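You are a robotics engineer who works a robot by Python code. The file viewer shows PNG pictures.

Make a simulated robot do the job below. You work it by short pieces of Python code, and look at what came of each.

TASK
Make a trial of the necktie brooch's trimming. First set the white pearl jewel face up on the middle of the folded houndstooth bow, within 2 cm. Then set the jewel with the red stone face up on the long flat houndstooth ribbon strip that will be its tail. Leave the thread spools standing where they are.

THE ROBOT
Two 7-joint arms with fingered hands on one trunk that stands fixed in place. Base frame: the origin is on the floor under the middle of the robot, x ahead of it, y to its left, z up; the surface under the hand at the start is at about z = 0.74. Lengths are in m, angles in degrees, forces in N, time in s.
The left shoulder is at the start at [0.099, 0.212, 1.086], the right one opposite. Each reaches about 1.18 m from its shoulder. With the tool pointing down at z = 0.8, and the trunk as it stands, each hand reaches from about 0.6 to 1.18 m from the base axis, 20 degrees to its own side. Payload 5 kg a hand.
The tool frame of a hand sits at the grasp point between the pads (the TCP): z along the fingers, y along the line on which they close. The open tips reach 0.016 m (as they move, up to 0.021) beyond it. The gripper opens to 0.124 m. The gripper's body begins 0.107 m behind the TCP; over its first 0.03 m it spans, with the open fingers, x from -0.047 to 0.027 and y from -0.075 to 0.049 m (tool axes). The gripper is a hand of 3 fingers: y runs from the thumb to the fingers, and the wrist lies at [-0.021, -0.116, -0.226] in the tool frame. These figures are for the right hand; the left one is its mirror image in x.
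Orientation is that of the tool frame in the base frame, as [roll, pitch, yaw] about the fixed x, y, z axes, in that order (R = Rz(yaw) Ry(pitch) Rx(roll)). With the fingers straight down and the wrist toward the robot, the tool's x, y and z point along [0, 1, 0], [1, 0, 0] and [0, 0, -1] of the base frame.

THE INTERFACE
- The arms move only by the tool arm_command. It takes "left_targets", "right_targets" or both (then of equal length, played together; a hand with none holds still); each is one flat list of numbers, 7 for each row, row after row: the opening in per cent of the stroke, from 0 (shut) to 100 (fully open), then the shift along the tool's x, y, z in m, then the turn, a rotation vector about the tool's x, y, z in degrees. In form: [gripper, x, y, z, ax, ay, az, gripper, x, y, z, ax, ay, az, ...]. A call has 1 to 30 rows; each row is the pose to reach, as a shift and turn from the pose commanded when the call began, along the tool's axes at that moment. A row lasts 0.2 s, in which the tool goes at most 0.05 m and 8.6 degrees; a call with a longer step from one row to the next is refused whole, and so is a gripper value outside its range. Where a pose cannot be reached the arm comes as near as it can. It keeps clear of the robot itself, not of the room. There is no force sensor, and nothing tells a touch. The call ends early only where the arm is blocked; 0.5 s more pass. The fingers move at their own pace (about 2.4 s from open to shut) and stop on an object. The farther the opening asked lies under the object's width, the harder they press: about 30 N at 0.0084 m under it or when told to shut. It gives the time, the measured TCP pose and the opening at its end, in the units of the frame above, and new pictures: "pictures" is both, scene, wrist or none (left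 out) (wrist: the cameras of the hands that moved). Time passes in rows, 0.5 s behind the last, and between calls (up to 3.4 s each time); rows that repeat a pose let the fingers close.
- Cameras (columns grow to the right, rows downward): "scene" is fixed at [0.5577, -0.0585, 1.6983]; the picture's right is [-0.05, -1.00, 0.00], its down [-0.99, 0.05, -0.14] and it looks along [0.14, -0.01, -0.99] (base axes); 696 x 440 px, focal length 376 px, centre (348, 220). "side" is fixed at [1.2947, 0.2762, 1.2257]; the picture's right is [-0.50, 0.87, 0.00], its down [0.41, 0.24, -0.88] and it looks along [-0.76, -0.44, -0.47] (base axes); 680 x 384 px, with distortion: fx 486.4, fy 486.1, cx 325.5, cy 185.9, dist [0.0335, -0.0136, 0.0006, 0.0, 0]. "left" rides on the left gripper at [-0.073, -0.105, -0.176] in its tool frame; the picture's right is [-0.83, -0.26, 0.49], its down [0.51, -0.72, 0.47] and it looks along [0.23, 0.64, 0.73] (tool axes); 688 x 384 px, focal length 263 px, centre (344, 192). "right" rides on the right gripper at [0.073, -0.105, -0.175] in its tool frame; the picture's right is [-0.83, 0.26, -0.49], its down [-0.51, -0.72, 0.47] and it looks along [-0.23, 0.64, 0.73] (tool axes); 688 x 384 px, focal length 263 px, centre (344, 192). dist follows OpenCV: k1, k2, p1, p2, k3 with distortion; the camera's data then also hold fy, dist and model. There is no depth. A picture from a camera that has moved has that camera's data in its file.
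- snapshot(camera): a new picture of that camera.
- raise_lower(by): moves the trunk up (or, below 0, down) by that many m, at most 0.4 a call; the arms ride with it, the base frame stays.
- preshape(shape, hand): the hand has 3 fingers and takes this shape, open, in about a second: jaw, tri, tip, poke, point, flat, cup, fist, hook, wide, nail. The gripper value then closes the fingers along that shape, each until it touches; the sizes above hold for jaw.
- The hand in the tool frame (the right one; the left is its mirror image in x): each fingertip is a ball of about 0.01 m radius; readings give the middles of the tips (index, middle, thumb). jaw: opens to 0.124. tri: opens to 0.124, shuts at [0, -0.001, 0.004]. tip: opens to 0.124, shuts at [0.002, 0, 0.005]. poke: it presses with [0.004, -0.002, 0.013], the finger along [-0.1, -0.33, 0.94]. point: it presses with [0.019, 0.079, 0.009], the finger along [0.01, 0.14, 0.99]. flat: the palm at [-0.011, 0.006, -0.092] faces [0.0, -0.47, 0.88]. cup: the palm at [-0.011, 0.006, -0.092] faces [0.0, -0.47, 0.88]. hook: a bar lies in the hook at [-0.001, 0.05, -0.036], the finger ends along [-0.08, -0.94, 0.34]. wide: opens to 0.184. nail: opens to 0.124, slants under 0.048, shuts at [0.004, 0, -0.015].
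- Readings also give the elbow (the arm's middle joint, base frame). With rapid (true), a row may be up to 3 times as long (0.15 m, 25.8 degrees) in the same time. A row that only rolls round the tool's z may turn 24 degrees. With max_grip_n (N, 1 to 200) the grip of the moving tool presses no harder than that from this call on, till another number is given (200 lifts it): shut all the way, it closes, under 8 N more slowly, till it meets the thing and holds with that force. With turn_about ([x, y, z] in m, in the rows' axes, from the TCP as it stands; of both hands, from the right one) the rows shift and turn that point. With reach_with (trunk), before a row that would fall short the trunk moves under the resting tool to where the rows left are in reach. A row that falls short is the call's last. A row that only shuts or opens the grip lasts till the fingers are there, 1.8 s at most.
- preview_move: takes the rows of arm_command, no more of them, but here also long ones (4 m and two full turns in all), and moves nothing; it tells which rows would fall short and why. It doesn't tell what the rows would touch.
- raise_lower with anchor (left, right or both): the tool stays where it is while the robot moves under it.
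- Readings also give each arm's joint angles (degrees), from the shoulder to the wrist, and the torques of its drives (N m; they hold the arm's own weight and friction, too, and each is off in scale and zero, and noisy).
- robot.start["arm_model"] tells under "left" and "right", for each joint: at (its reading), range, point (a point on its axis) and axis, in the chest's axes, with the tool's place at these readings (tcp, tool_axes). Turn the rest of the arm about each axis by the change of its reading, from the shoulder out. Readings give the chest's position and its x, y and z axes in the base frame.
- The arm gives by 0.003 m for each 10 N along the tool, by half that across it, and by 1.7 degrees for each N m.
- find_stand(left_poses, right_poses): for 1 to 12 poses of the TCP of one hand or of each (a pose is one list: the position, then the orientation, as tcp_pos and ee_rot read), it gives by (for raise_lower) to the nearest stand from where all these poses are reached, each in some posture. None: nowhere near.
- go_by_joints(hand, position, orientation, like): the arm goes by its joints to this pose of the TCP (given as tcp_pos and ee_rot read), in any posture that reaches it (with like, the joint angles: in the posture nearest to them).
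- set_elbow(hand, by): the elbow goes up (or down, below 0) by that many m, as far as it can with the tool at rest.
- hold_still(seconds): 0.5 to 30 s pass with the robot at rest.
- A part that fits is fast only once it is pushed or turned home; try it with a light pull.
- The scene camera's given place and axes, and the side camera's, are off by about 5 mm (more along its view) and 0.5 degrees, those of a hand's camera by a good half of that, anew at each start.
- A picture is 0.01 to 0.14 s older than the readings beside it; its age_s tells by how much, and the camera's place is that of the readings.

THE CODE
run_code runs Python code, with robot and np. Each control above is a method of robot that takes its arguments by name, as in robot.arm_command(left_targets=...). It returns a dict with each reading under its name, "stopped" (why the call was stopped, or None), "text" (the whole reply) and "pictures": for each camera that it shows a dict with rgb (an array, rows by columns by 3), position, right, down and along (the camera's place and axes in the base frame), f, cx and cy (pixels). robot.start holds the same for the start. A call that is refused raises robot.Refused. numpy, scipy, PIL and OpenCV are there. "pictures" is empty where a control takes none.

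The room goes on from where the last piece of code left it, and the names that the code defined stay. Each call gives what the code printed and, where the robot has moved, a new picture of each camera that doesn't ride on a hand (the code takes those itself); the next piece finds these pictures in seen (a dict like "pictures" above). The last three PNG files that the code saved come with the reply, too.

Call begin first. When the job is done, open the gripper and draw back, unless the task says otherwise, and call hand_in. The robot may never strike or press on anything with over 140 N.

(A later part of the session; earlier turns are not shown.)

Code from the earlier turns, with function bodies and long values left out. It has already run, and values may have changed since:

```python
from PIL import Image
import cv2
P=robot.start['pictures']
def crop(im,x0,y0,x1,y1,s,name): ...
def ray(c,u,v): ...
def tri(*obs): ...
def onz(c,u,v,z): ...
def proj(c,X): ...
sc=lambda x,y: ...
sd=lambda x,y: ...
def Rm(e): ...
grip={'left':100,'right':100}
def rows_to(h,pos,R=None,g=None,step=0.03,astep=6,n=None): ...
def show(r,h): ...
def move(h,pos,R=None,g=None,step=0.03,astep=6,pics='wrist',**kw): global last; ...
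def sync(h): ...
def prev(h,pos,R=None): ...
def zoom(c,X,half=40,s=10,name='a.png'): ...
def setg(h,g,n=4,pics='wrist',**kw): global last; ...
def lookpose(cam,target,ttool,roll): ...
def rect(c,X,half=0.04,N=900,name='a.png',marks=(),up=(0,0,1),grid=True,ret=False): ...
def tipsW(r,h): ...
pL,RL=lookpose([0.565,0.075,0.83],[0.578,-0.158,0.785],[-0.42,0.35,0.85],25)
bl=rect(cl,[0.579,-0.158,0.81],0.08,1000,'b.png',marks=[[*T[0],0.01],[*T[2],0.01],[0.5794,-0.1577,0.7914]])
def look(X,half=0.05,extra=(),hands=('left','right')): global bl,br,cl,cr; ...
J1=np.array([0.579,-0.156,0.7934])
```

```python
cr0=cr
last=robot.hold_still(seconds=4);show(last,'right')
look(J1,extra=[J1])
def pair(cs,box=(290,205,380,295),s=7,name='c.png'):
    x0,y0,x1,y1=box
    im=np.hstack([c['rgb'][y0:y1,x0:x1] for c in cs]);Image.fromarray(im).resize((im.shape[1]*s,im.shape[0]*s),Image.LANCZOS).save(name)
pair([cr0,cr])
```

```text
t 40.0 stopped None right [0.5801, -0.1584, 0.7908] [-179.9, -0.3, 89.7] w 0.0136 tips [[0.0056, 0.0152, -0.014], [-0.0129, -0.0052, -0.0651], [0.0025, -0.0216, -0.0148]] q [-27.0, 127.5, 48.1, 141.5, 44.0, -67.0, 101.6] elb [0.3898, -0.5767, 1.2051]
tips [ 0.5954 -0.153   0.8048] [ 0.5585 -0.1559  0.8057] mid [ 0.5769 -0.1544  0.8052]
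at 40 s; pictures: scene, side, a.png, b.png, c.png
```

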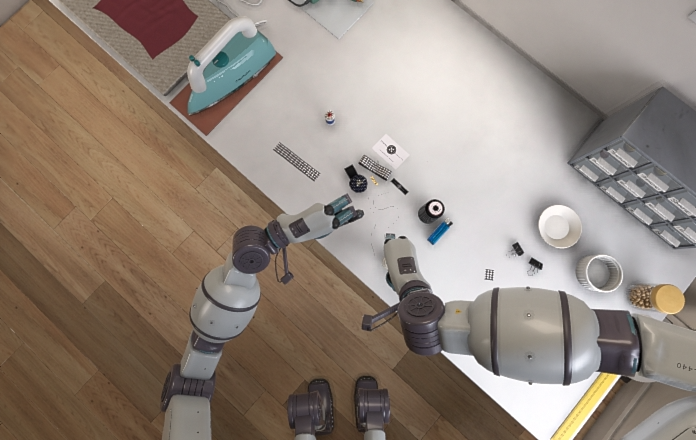

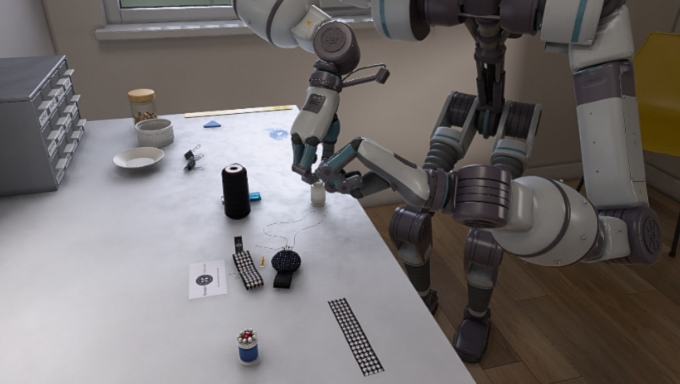

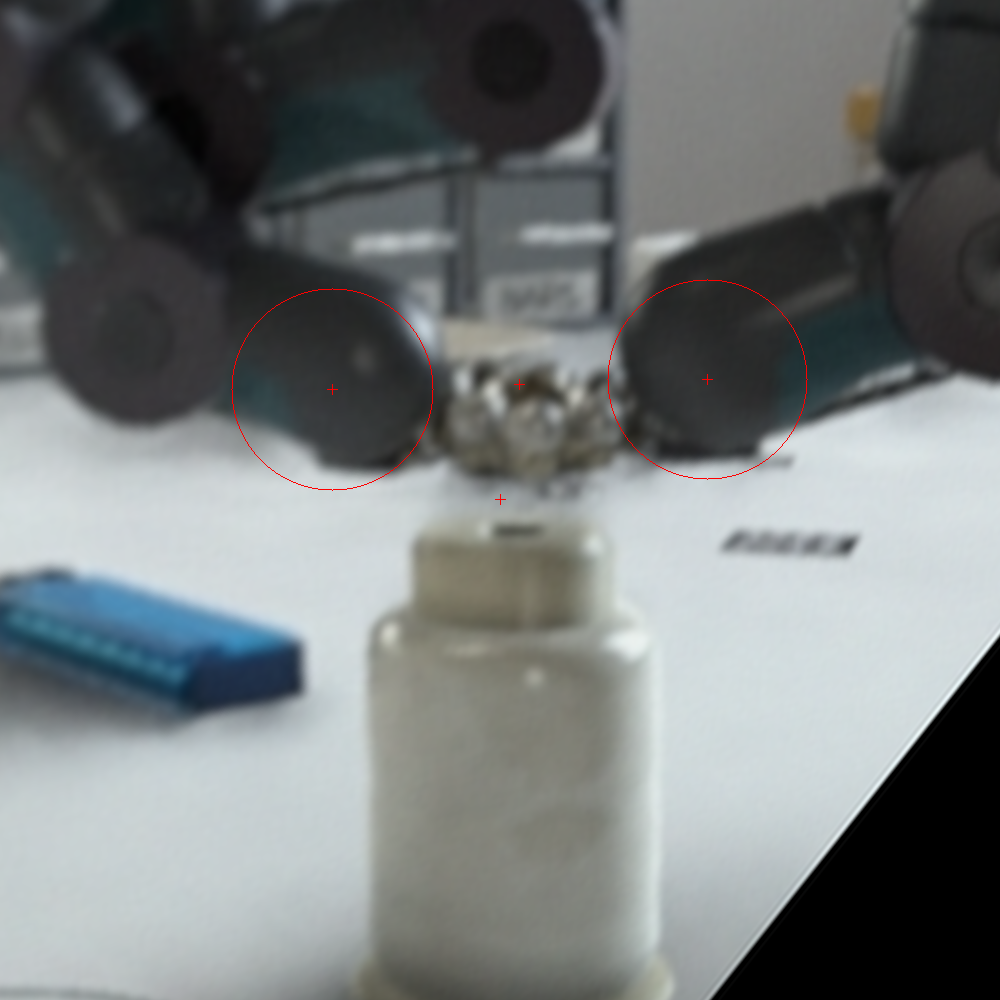

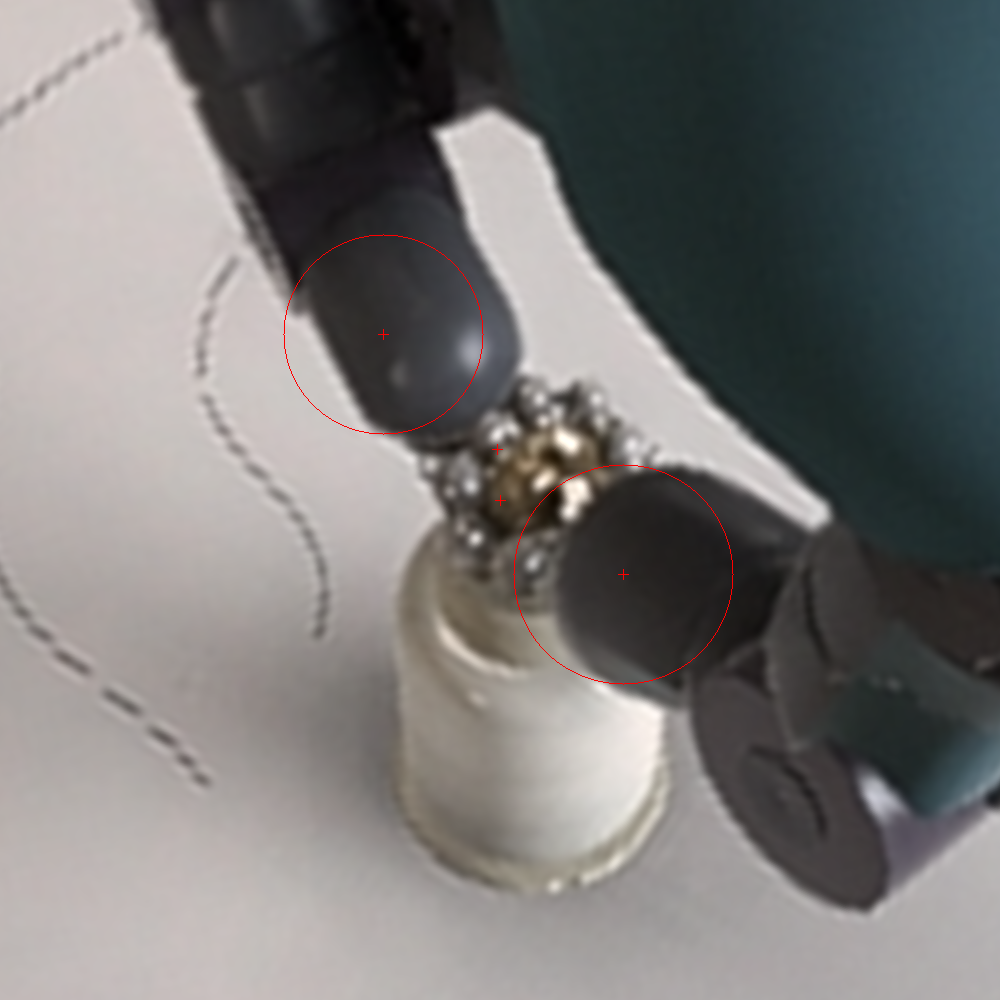

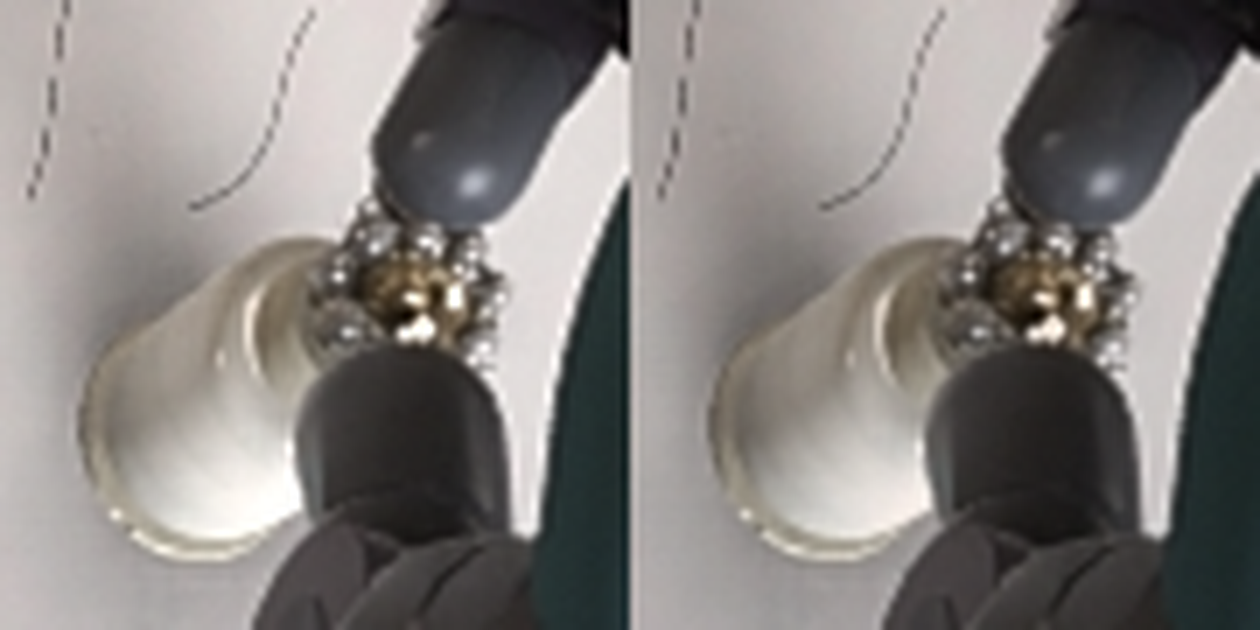

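```python
move('right',[0.5795,-0.160,0.825],[180,0,90],step=0.008,pics='none')
B=np.array([0.823,-0.141,0.745])
pL2,RL2=lookpose([0.80,0.13,0.86],B,[-0.42,0.35,0.85],40)
print(pL2,RL2.as_euler('xyz',degrees=True),'wrist',pL2+RL2.apply([0.021,-0.116,-0.226]))
prev('left',pL+[0,0.03,0.07],RL)
prev('left',pL2+[0,0,0.04],RL2)
for px in [(190,113),(275,50),(240,22)]:print(onz(P['scene'],*px,0.76))
print(onz(P['scene'],195,65,0.86),onz(P['scene'],245,22,0.86))
```

```text
t 41.4 stopped None right [0.5798, -0.1594, 0.8249] [-179.9, -0.3, 89.7] w 0.0136 tips [[0.0056, 0.0152, -0.014], [-0.0129, -0.0052, -0.0651], [0.0025, -0.0216, -0.0148]] q [-23.6, 126.5, 50.0, 142.1, 49.3, -67.5, 98.8] elb [0.3768, -0.5802, 1.2233]
[ 0.94223969 -0.03358489  0.87838078] [126.14592353 -28.7082821   21.28221841] wrist [0.85058821 0.19999944 0.92322904]
every row is in reach
left fingertips at the last pose, as now bent (base frame): [[0.679, 0.003, 0.947], [0.698, 0.015, 0.949], [0.686, -0.053, 0.943]]
every row is in reach
left fingertips at the last pose, as now bent (base frame): [[0.898, 0.013, 0.947], [0.916, 0.022, 0.956], [0.904, -0.041, 0.933]]
[0.9908 0.3327 0.76  ]
[1.1563 0.1053 0.76  ]
[1.2432 0.1979 0.76  ]
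[1.0644 0.2794 0.86  ] [1.1695 0.1584 0.86  ]
at 41 s; pictures: scene, side
```

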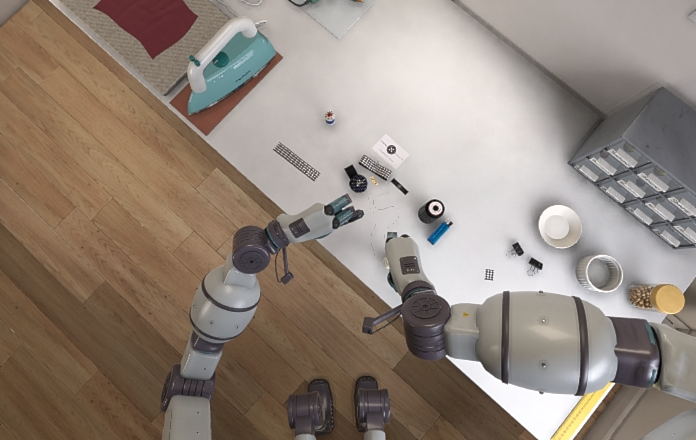

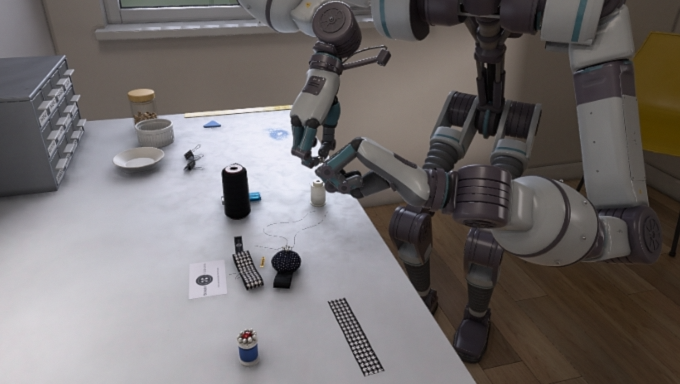

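```python
move('left',pL+[0,0.03,0.07],RL,pics='none')
move('left',pL2+[0,0,0.04],RL2,pics='none')
cl_b1=robot.snapshot(camera='left')['pictures']['left']
b1=rect(cl_b1,B,0.07,1000,'a.png',marks=[B])
Image.fromarray(cl_b1['rgb']).resize((1376,768)).save('b.png')
```

```text
t 42.3 stopped None left [0.7188, -0.0474, 0.9207] [119.6, -11.4, 26.4] w 0.0 tips [[-0.0076, -0.0058, -0.0691], [0.0137, -0.0093, -0.0693], [-0.0268, 0.0204, -0.023]] q [61.0, 25.4, -23.0, 116.6, 87.0, -37.1, -48.7] elb [0.3112, 0.4014, 0.6995]
t 44.3 stopped None left [0.9414, -0.0352, 0.9195] [126.1, -28.5, 20.9] w 0.0 tips [[-0.0076, -0.0058, -0.0691], [0.0137, -0.0093, -0.0693], [-0.0268, 0.0204, -0.023]] q [83.4, 15.5, -23.4, 77.4, 100.4, -53.5, -85.5] elb [0.4609, 0.3262, 0.7964]
at 44 s; pictures: scene, side, a.png, b.png
```

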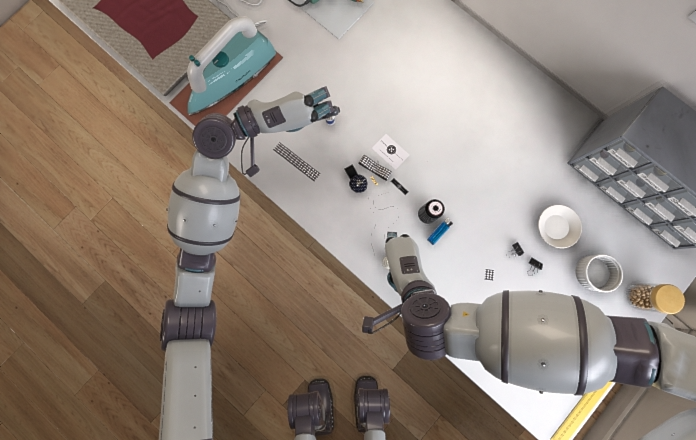

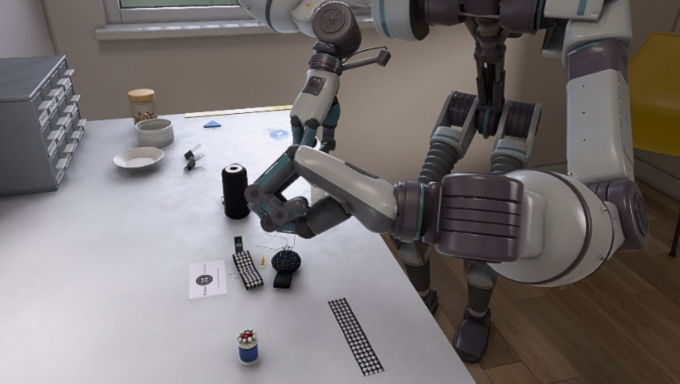

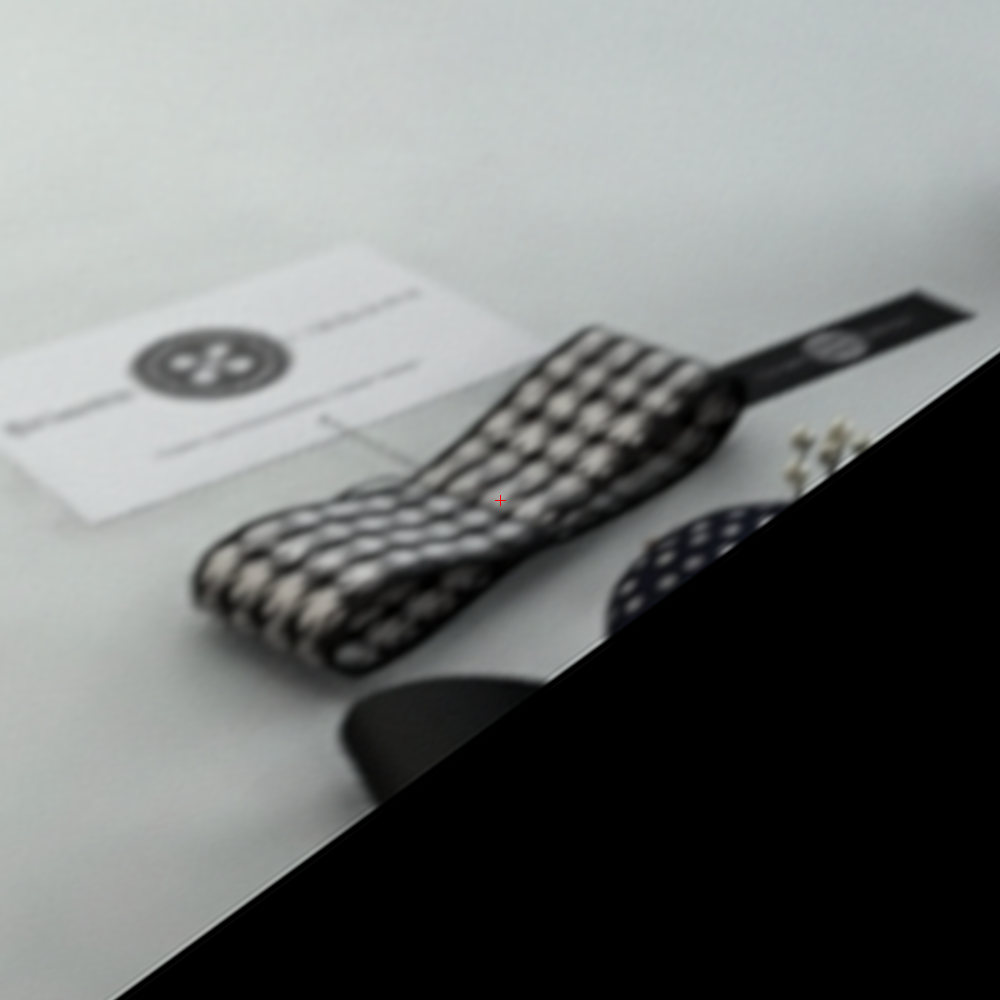

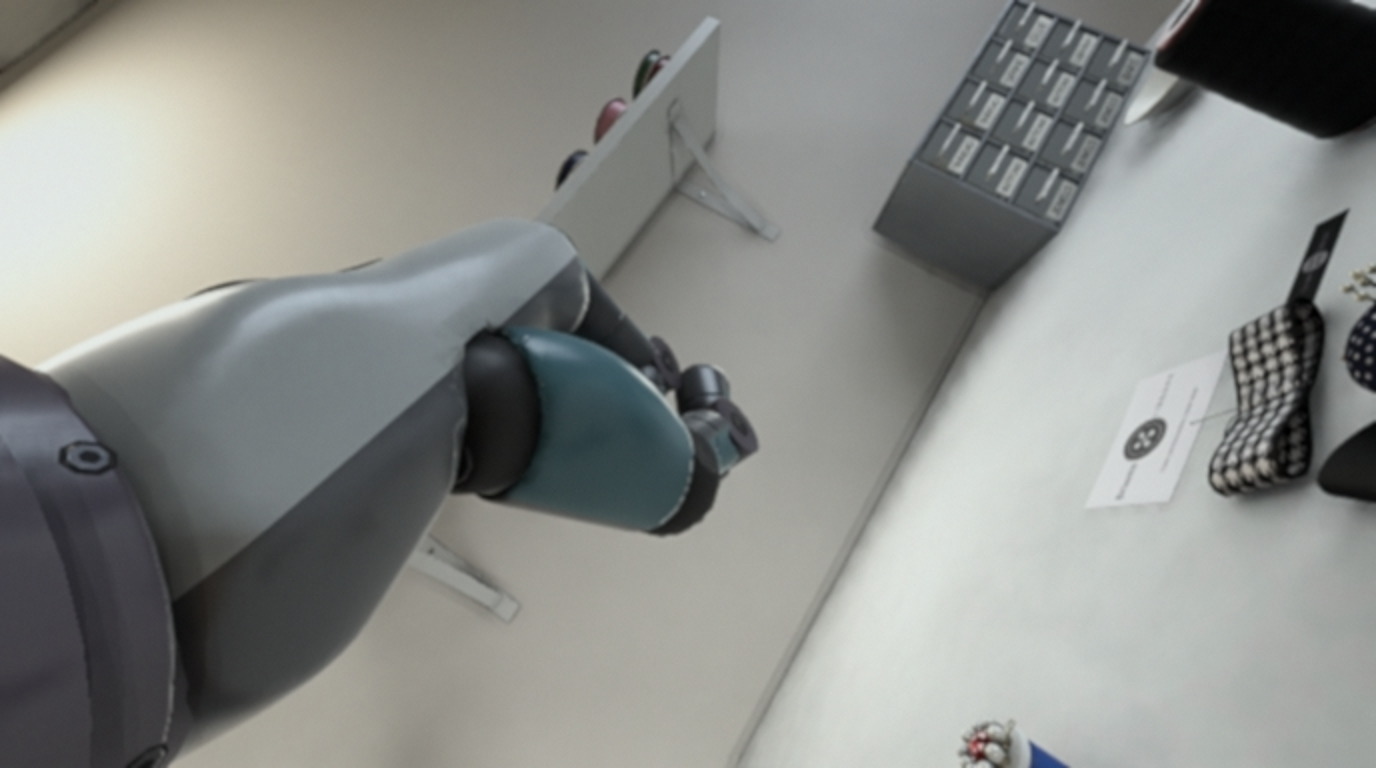

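```python
move('left',pL2,RL2,step=0.02,pics='none')
move('right',[0.70,-0.152,0.83],[180,0,90],step=0.015,pics='none')
cr_b1=robot.snapshot(camera='right')['pictures']['right']
rb1=rect(cr_b1,B,0.07,1000,'c.png',marks=[B])
move('right',[0.824,-0.145,0.80],[180,0,90],step=0.015,pics='none')
last=robot.hold_still(seconds=0.5)
look(B+[0,0,0.02],0.07,extra=[B])
```

```text
t 45.4 stopped None left [0.9411, -0.0351, 0.8783] [126.3, -28.5, 21.0] w 0.0 tips [[-0.0076, -0.0058, -0.0691], [0.0137, -0.0093, -0.0693], [-0.0268, 0.0204, -0.023]] q [80.8, 14.7, -22.6, 76.0, 101.0, -53.7, -89.6] elb [0.4512, 0.3172, 0.781]
t 47.8 stopped None right [0.7007, -0.1526, 0.8301] [179.9, -0.2, 89.9] w 0.0136 tips [[0.0056, 0.0152, -0.014], [-0.0129, -0.0052, -0.0651], [0.0025, -0.0216, -0.0148]] q [-25.2, 133.1, 51.4, 125.3, 55.4, -59.0, 90.5] elb [0.4136, -0.5445, 1.233]
t 50.1 stopped None right [0.8243, -0.1442, 0.8009] [-180.0, -0.1, 89.8] w 0.0136 tips [[0.0056, 0.0152, -0.014], [-0.0129, -0.0052, -0.0651], [0.0025, -0.0216, -0.0148]] q [-33.7, 140.1, 55.9, 105.6, 59.8, -52.7, 80.4] elb [0.4661, -0.4917, 1.199]
tips [ 0.8398 -0.1385  0.8147] [ 0.803  -0.1415  0.8155] mid [ 0.8214 -0.14    0.8151]
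at 51 s; pictures: scene, side, c.png, a.png, b.png
```

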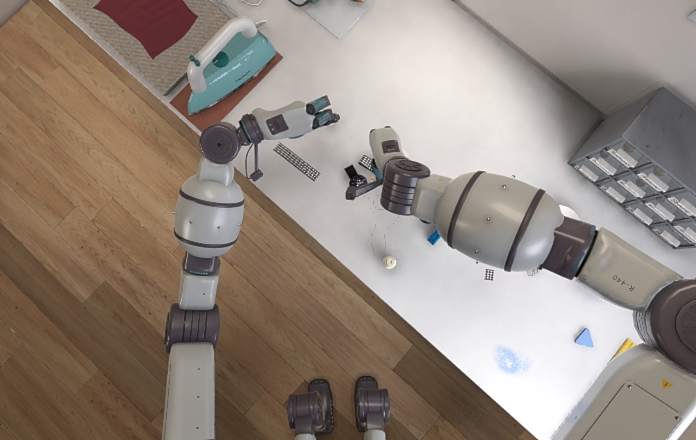

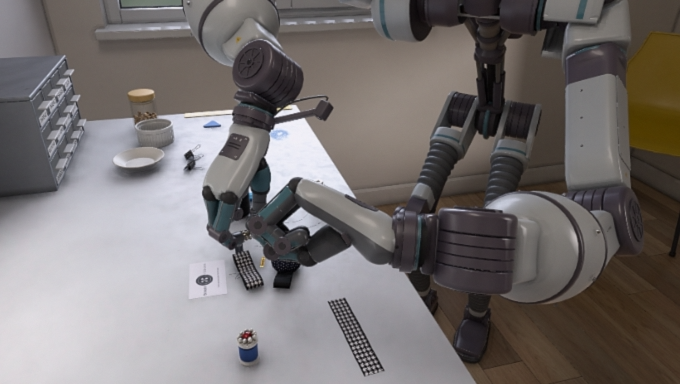

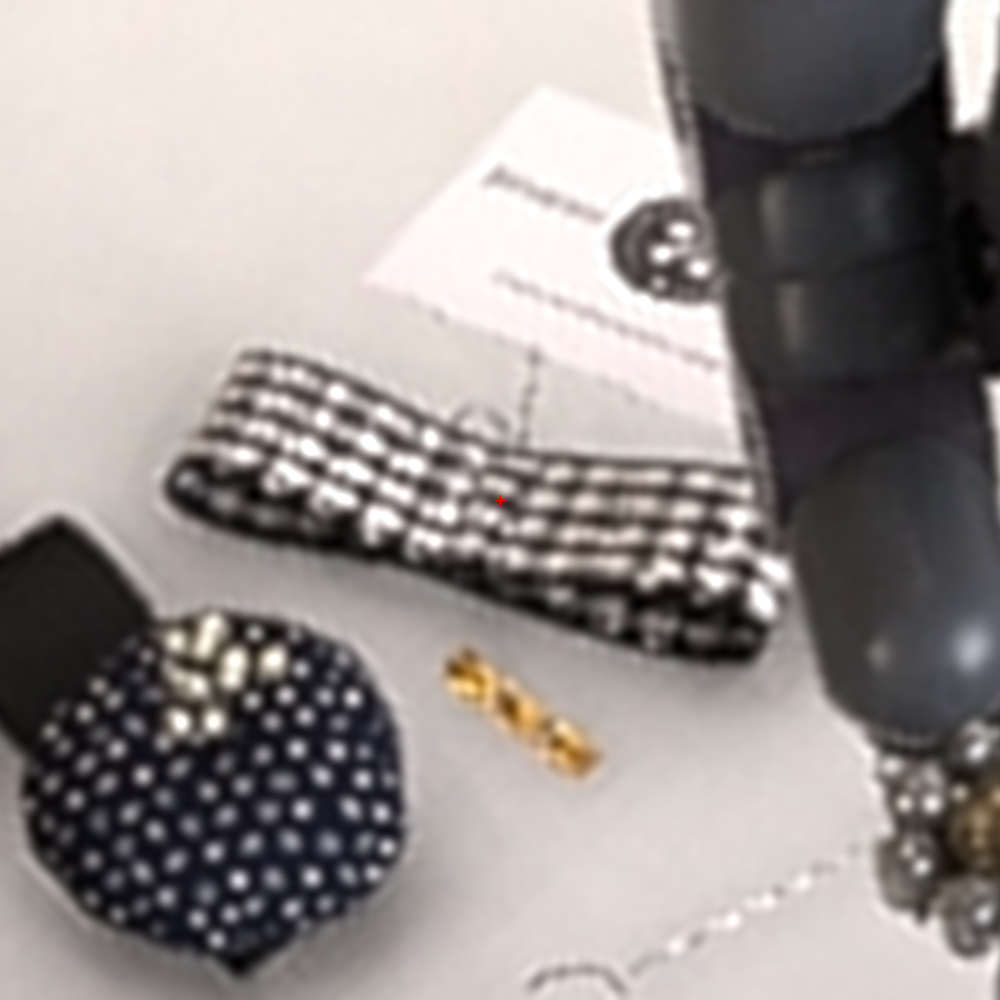

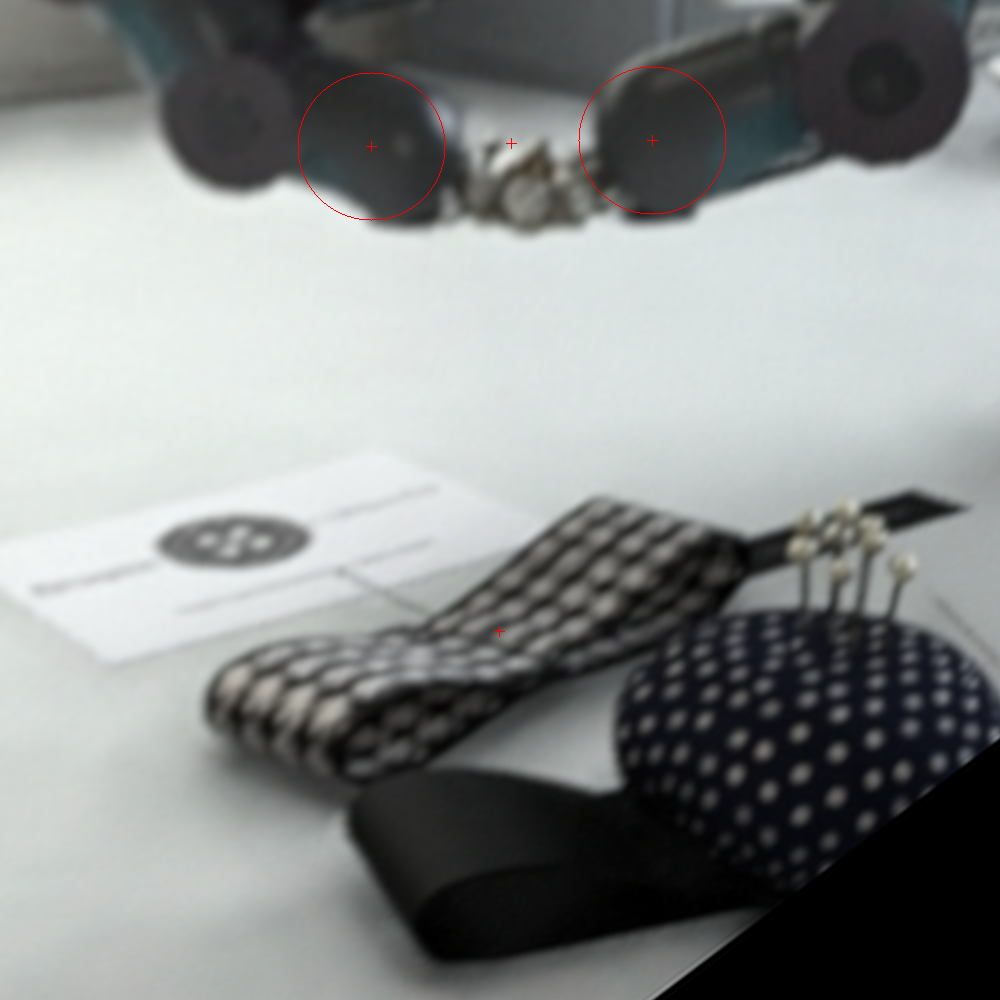

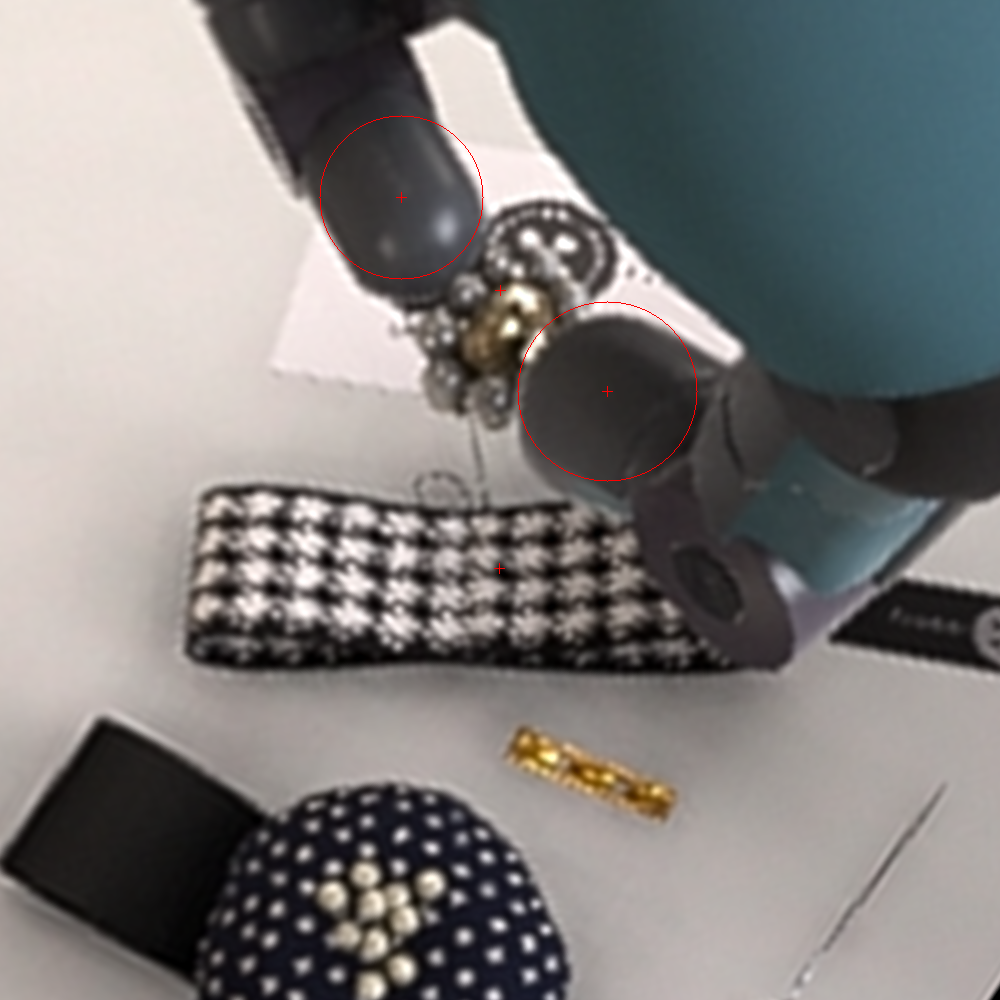

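```python
print('card',tri(bl(112,662),br(272,368),rb1(362,278),b1(93,523)))
print('near',tri(bl(540,668),br(472,648),rb1(475,570),b1(530,530)))
print('far',tri(bl(428,625),br(478,510),rb1(500,450),b1(410,478)))
print('thread end',tri(bl(341,571),rb1(535,355),b1(325,420)))
print('pins',tri(bl(845,535),br(380,925),rb1(215,670)))
print('bow ends',onz(*rb1(205,420),0.747),onz(*rb1(790,550),0.747),onz(*br(192,560),0.747))
print('cushion',[onz(*br(*p),0.76) for p in [(385,783),(565,960),(200,960),(520,850)]])
print('gold',onz(*br(515,742),0.74),onz(*br(672,805),0.74))
print('jewel',tri(bl(524,180),br(508,325)))
def ortho(c,X,half=0.07,N=1000,name='a.png',marks=()):
    s=(np.arange(N)+.5-N/2)*2*half/N
    Q=np.array(X,float)+s[None,:,None]*np.array([0,-1,0])+s[:,None,None]*np.array([-1,0,0])
    uv=proj(c,Q.reshape(-1,3)).reshape(2,N,N).astype(np.float32)
    im=cv2.remap(c['rgb'],uv[0],uv[1],cv2.INTER_LANCZOS4)
    for M in marks:
        p=(int((X[1]-M[1])*N/2/half+N/2),int((X[0]-M[0])*N/2/half+N/2));cv2.drawMarker(im,p,(255,0,0),cv2.MARKER_CROSS,14,2)
        if len(M)>3:cv2.circle(im,p,int(M[3]*N/2/half),(255,0,0),1)
    Image.fromarray(im).save(name)
ortho(cr,[0.823,-0.141,0.745],0.08,marks=[B])
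```

```text
card (array([ 0.8779, -0.1339,  0.7413]), [0.0001, 0.0012, 0.001, 0.0021])
near (array([ 0.8164, -0.1335,  0.7425]), [0.0005, 0.0028, 0.0027, 0.0027])
far (array([ 0.8343, -0.1444,  0.7444]), [0.0005, 0.0007, 0.0012, 0.0023])
thread end (array([ 0.8481, -0.1534,  0.7486]), [0.0002, 0.0016, 0.0017])
pins (array([ 0.7786, -0.0936,  0.778 ]), [0.001, 0.0011, 0.001])
bow ends [ 0.8474 -0.104   0.747 ] [ 0.8019 -0.1762  0.747 ] [ 0.8498 -0.1037  0.747 ]
cushion [array([ 0.7989, -0.1056,  0.76  ]), array([ 0.7666, -0.111 ,  0.76  ]), array([ 0.7927, -0.0741,  0.76  ]), array([ 0.7814, -0.1147,  0.76  ])]
gold [ 0.8006 -0.1278  0.74  ] [ 0.7799 -0.1404  0.74  ]
jewel (array([ 0.8198, -0.1399,  0.8103]), [0.0, 0.0])
at 51 s; pictures: a.png
```

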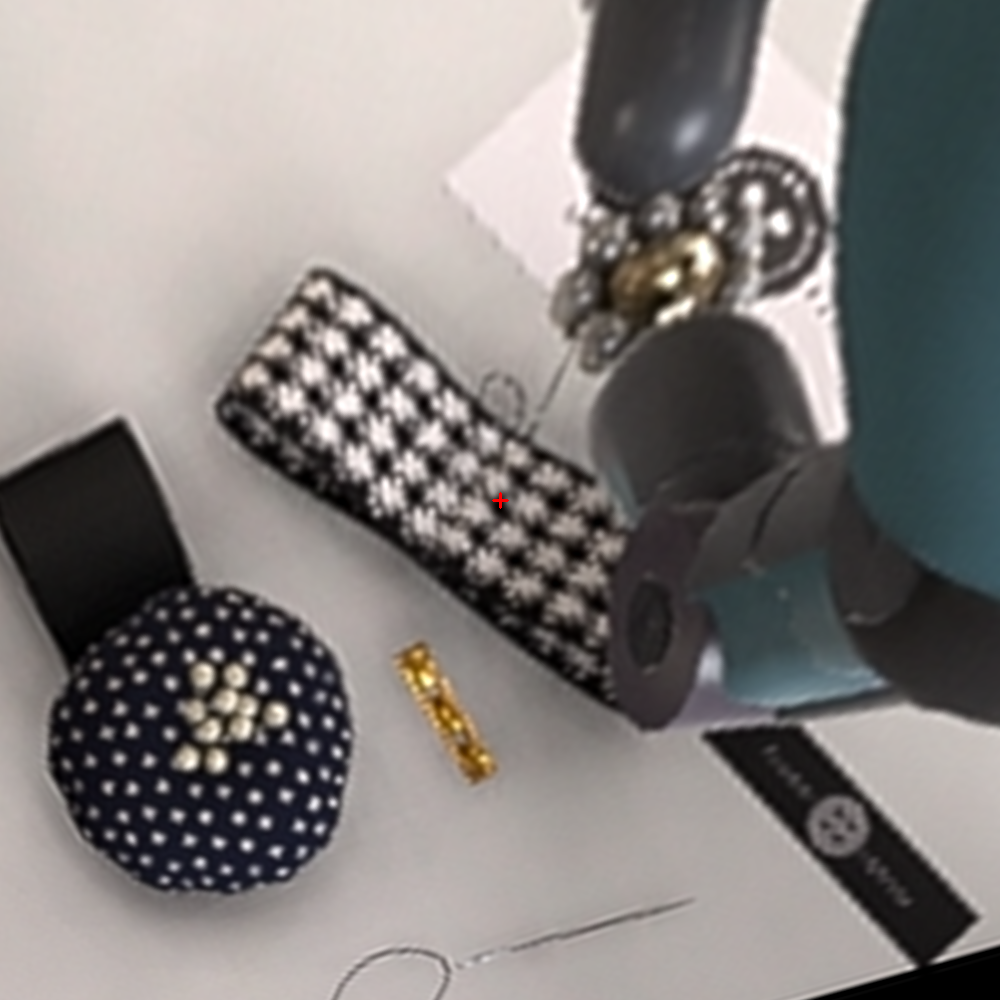

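```python
B=np.array([0.824,-0.139,0.744])
move('right',[0.8282,-0.1438,0.750],[180,0,90],step=0.007,pics='none')
last=robot.hold_still(seconds=0.5)
look(B+[0,0,0.01],0.06,extra=[B])
```

```text
t 52.5 stopped None right [0.8302, -0.1445, 0.7507] [179.9, -0.1, 89.7] w 0.0136 tips [[0.0056, 0.0152, -0.014], [-0.0129, -0.0052, -0.0651], [0.0025, -0.0216, -0.0148]] q [-39.2, 141.1, 55.7, 103.4, 54.3, -50.9, 83.4] elb [0.4815, -0.4913, 1.1702]
tips [ 0.8452 -0.1388  0.7647] [ 0.8084 -0.1418  0.7655] mid [ 0.8268 -0.1403  0.7651]
at 53 s; pictures: scene, side, a.png, b.png
```

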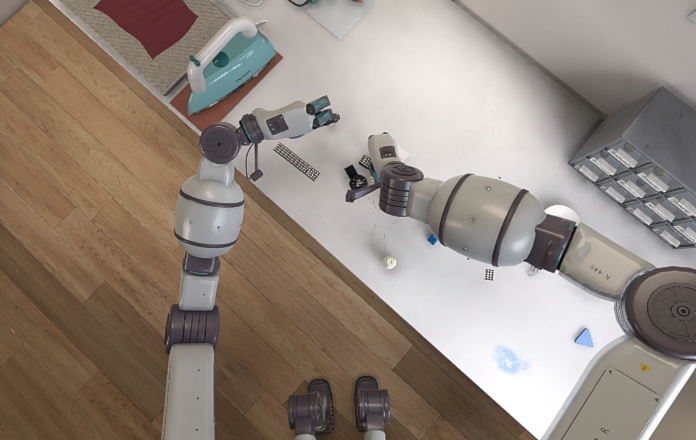

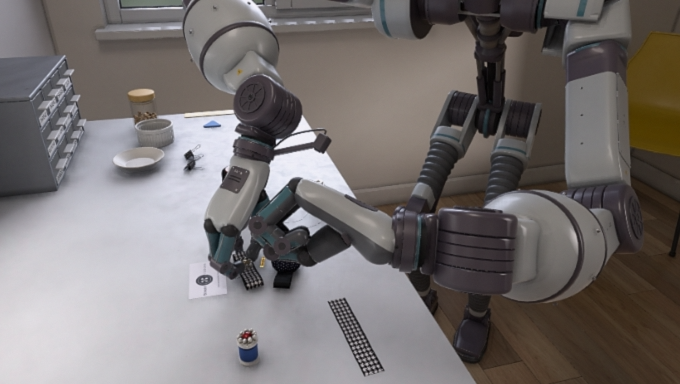

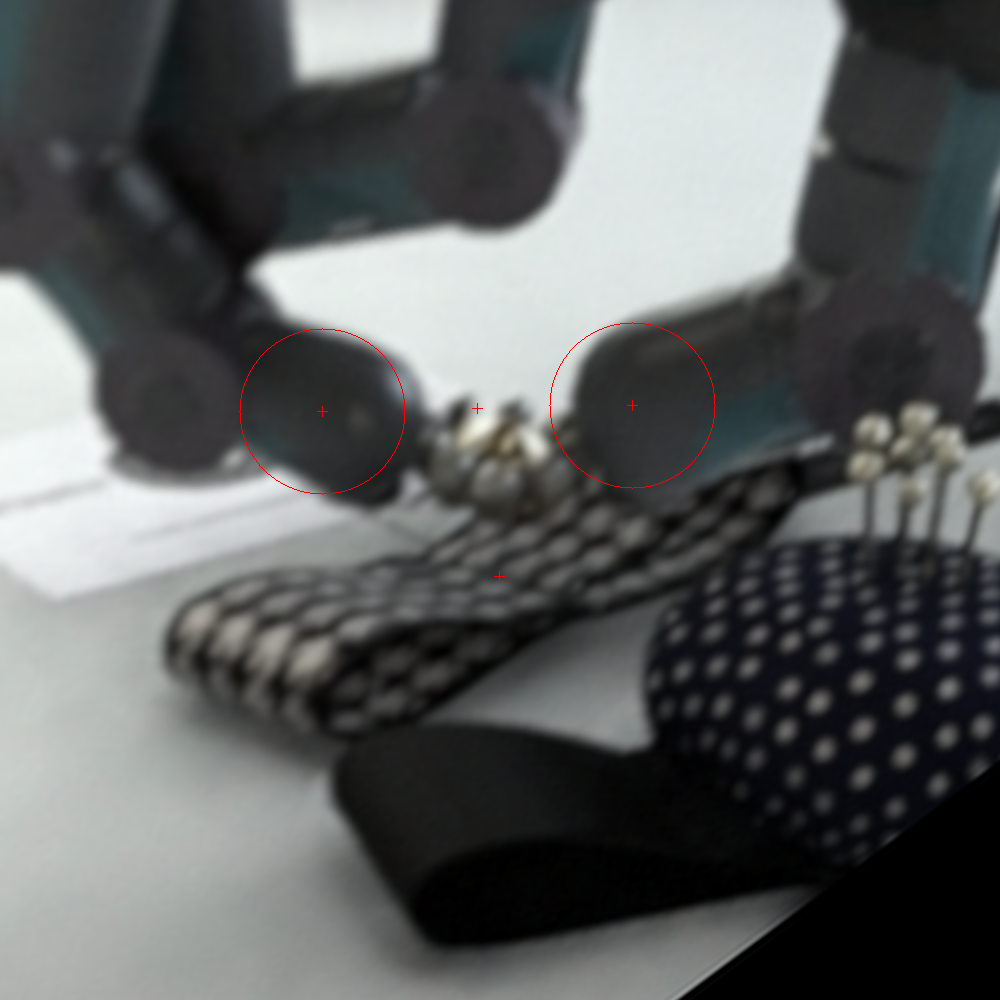

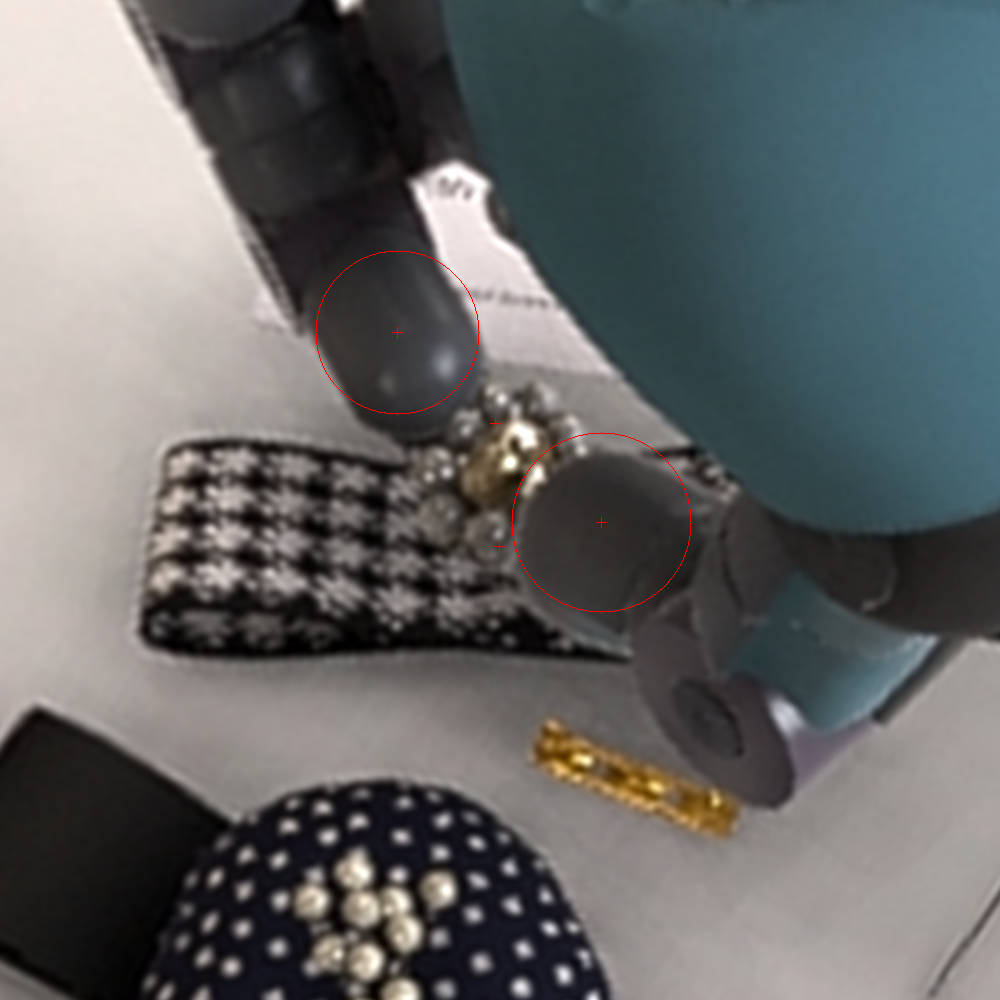

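```python
move('right',[0.8282,-0.1435,0.7415],[180,0,90],step=0.003,pics='none')
last=robot.hold_still(seconds=0.5);print(last['right_joint torques'])
look(B+[0,0,0.005],0.05,extra=[B])
```

```text
t 54.0 stopped None right [0.8285, -0.1428, 0.7419] [-180.0, -0.1, 89.8] w 0.0136 tips [[0.0056, 0.0152, -0.014], [-0.0129, -0.0052, -0.0651], [0.0025, -0.0216, -0.0148]] q [-39.9, 141.3, 55.5, 103.2, 53.4, -50.6, 84.1] elb [0.484, -0.489, 1.1641]
[43.64, 1.0, 16.79, -5.43, -1.17, 0.55, 0.14]
tips [ 0.8437 -0.1373  0.7562] [ 0.8069 -0.1402  0.757 ] mid [ 0.8253 -0.1388  0.7566]
at 55 s; pictures: scene, side, a.png, b.png
```

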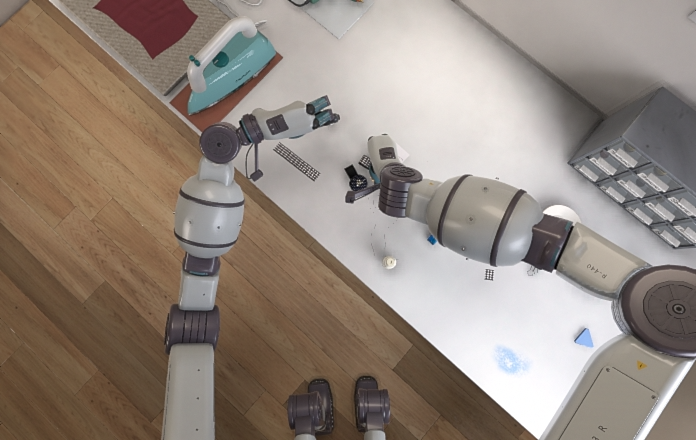

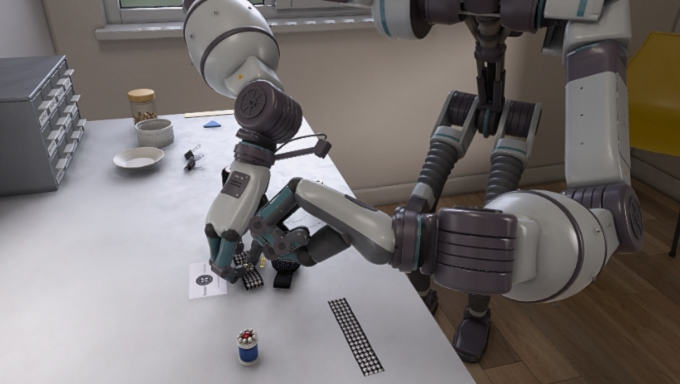

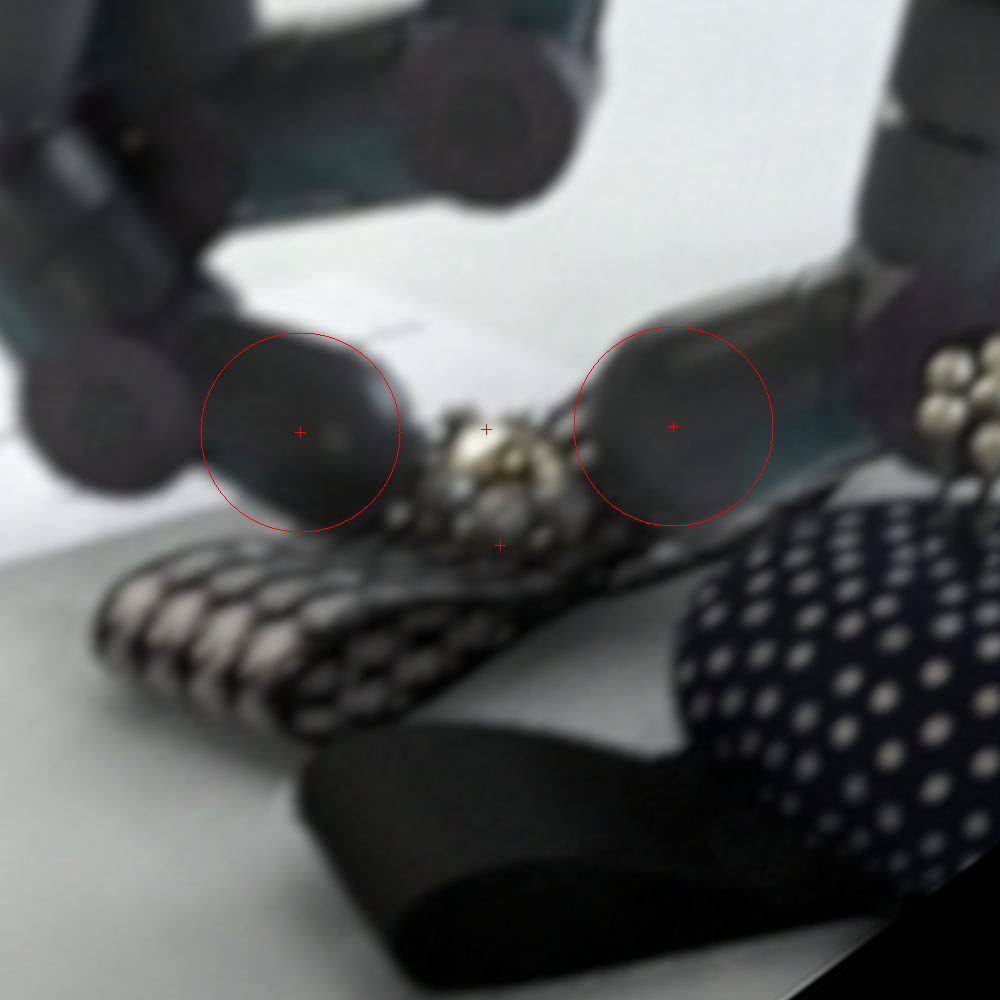

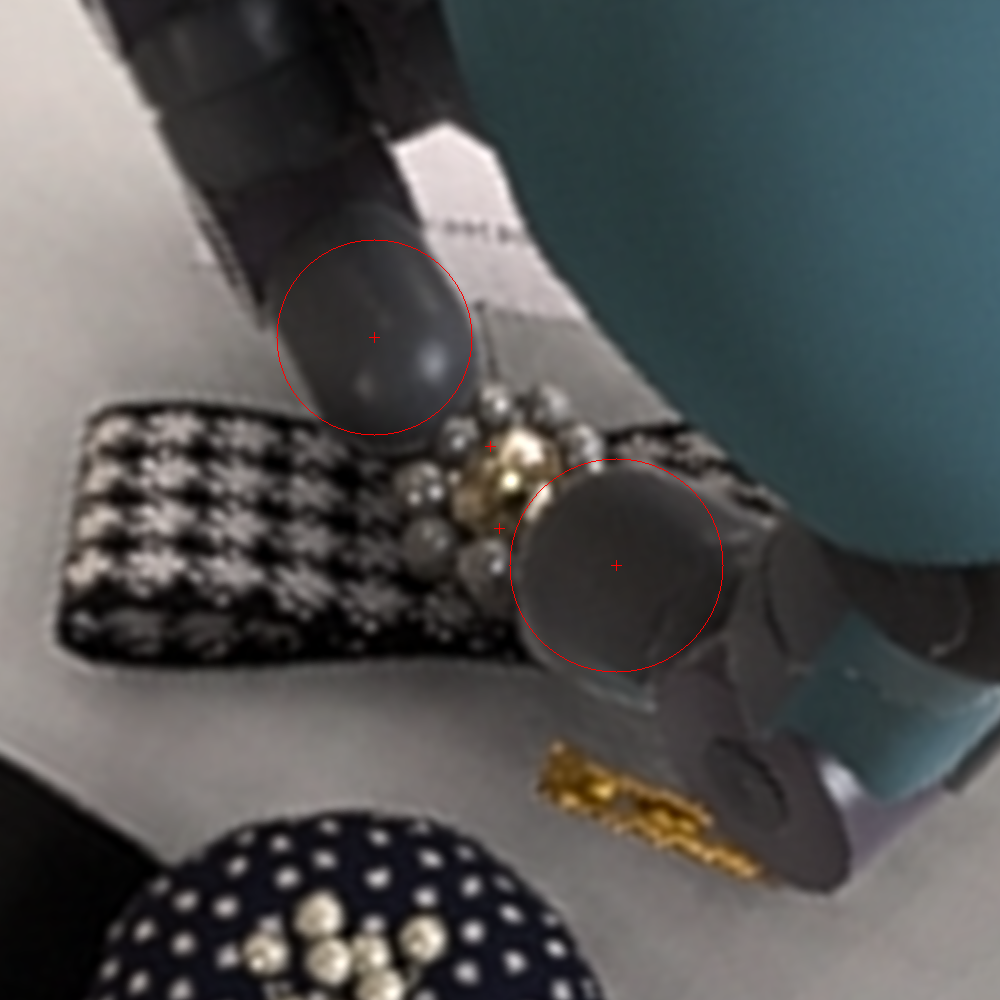

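```python
move('right',[0.8282,-0.1435,0.7395],[180,0,90],step=0.001,pics='none')
last=robot.hold_still(seconds=0.5);print(last['right_joint torques'],last['right_tcp_pos'])
cr0=robot.snapshot(camera='right')['pictures']['right']
last=robot.arm_command(right_targets=[x for g in (14,18,22,26,26) for x in (g,0,0,0,0,0,0)],pictures='none');grip['right']=26;show(last,'right')
look(B+[0,0,0.005],0.05,extra=[B]);pair([cr0,cr])
```

```text
t 55.4 stopped None right [0.829, -0.144, 0.7392] [-180.0, -0.1, 89.7] w 0.0136 tips [[0.0056, 0.0152, -0.014], [-0.0129, -0.0052, -0.0651], [0.0025, -0.0216, -0.0148]] q [-40.1, 141.4, 55.4, 103.1, 53.2, -50.5, 84.2] elb [0.4835, -0.4841, 1.1648]
[43.73, 1.15, 16.34, -5.65, -1.19, 0.49, 0.11] [0.8291, -0.1439, 0.7393]
t 57.8 stopped None right [0.8291, -0.144, 0.7393] [179.9, -0.1, 89.8] w 0.0317 tips [[0.0045, 0.0259, -0.0138], [-0.0141, -0.0045, -0.0568], [0.0022, -0.0271, -0.0156]] q [-40.0, 141.3, 55.4, 103.1, 53.2, -50.5, 84.2] elb [0.4835, -0.4841, 1.1648]
tips [ 0.855  -0.1396  0.7532] [ 0.802  -0.1417  0.7549] mid [ 0.8285 -0.1407  0.754 ]
at 59 s; pictures: scene, side, a.png, b.png, c.png
```

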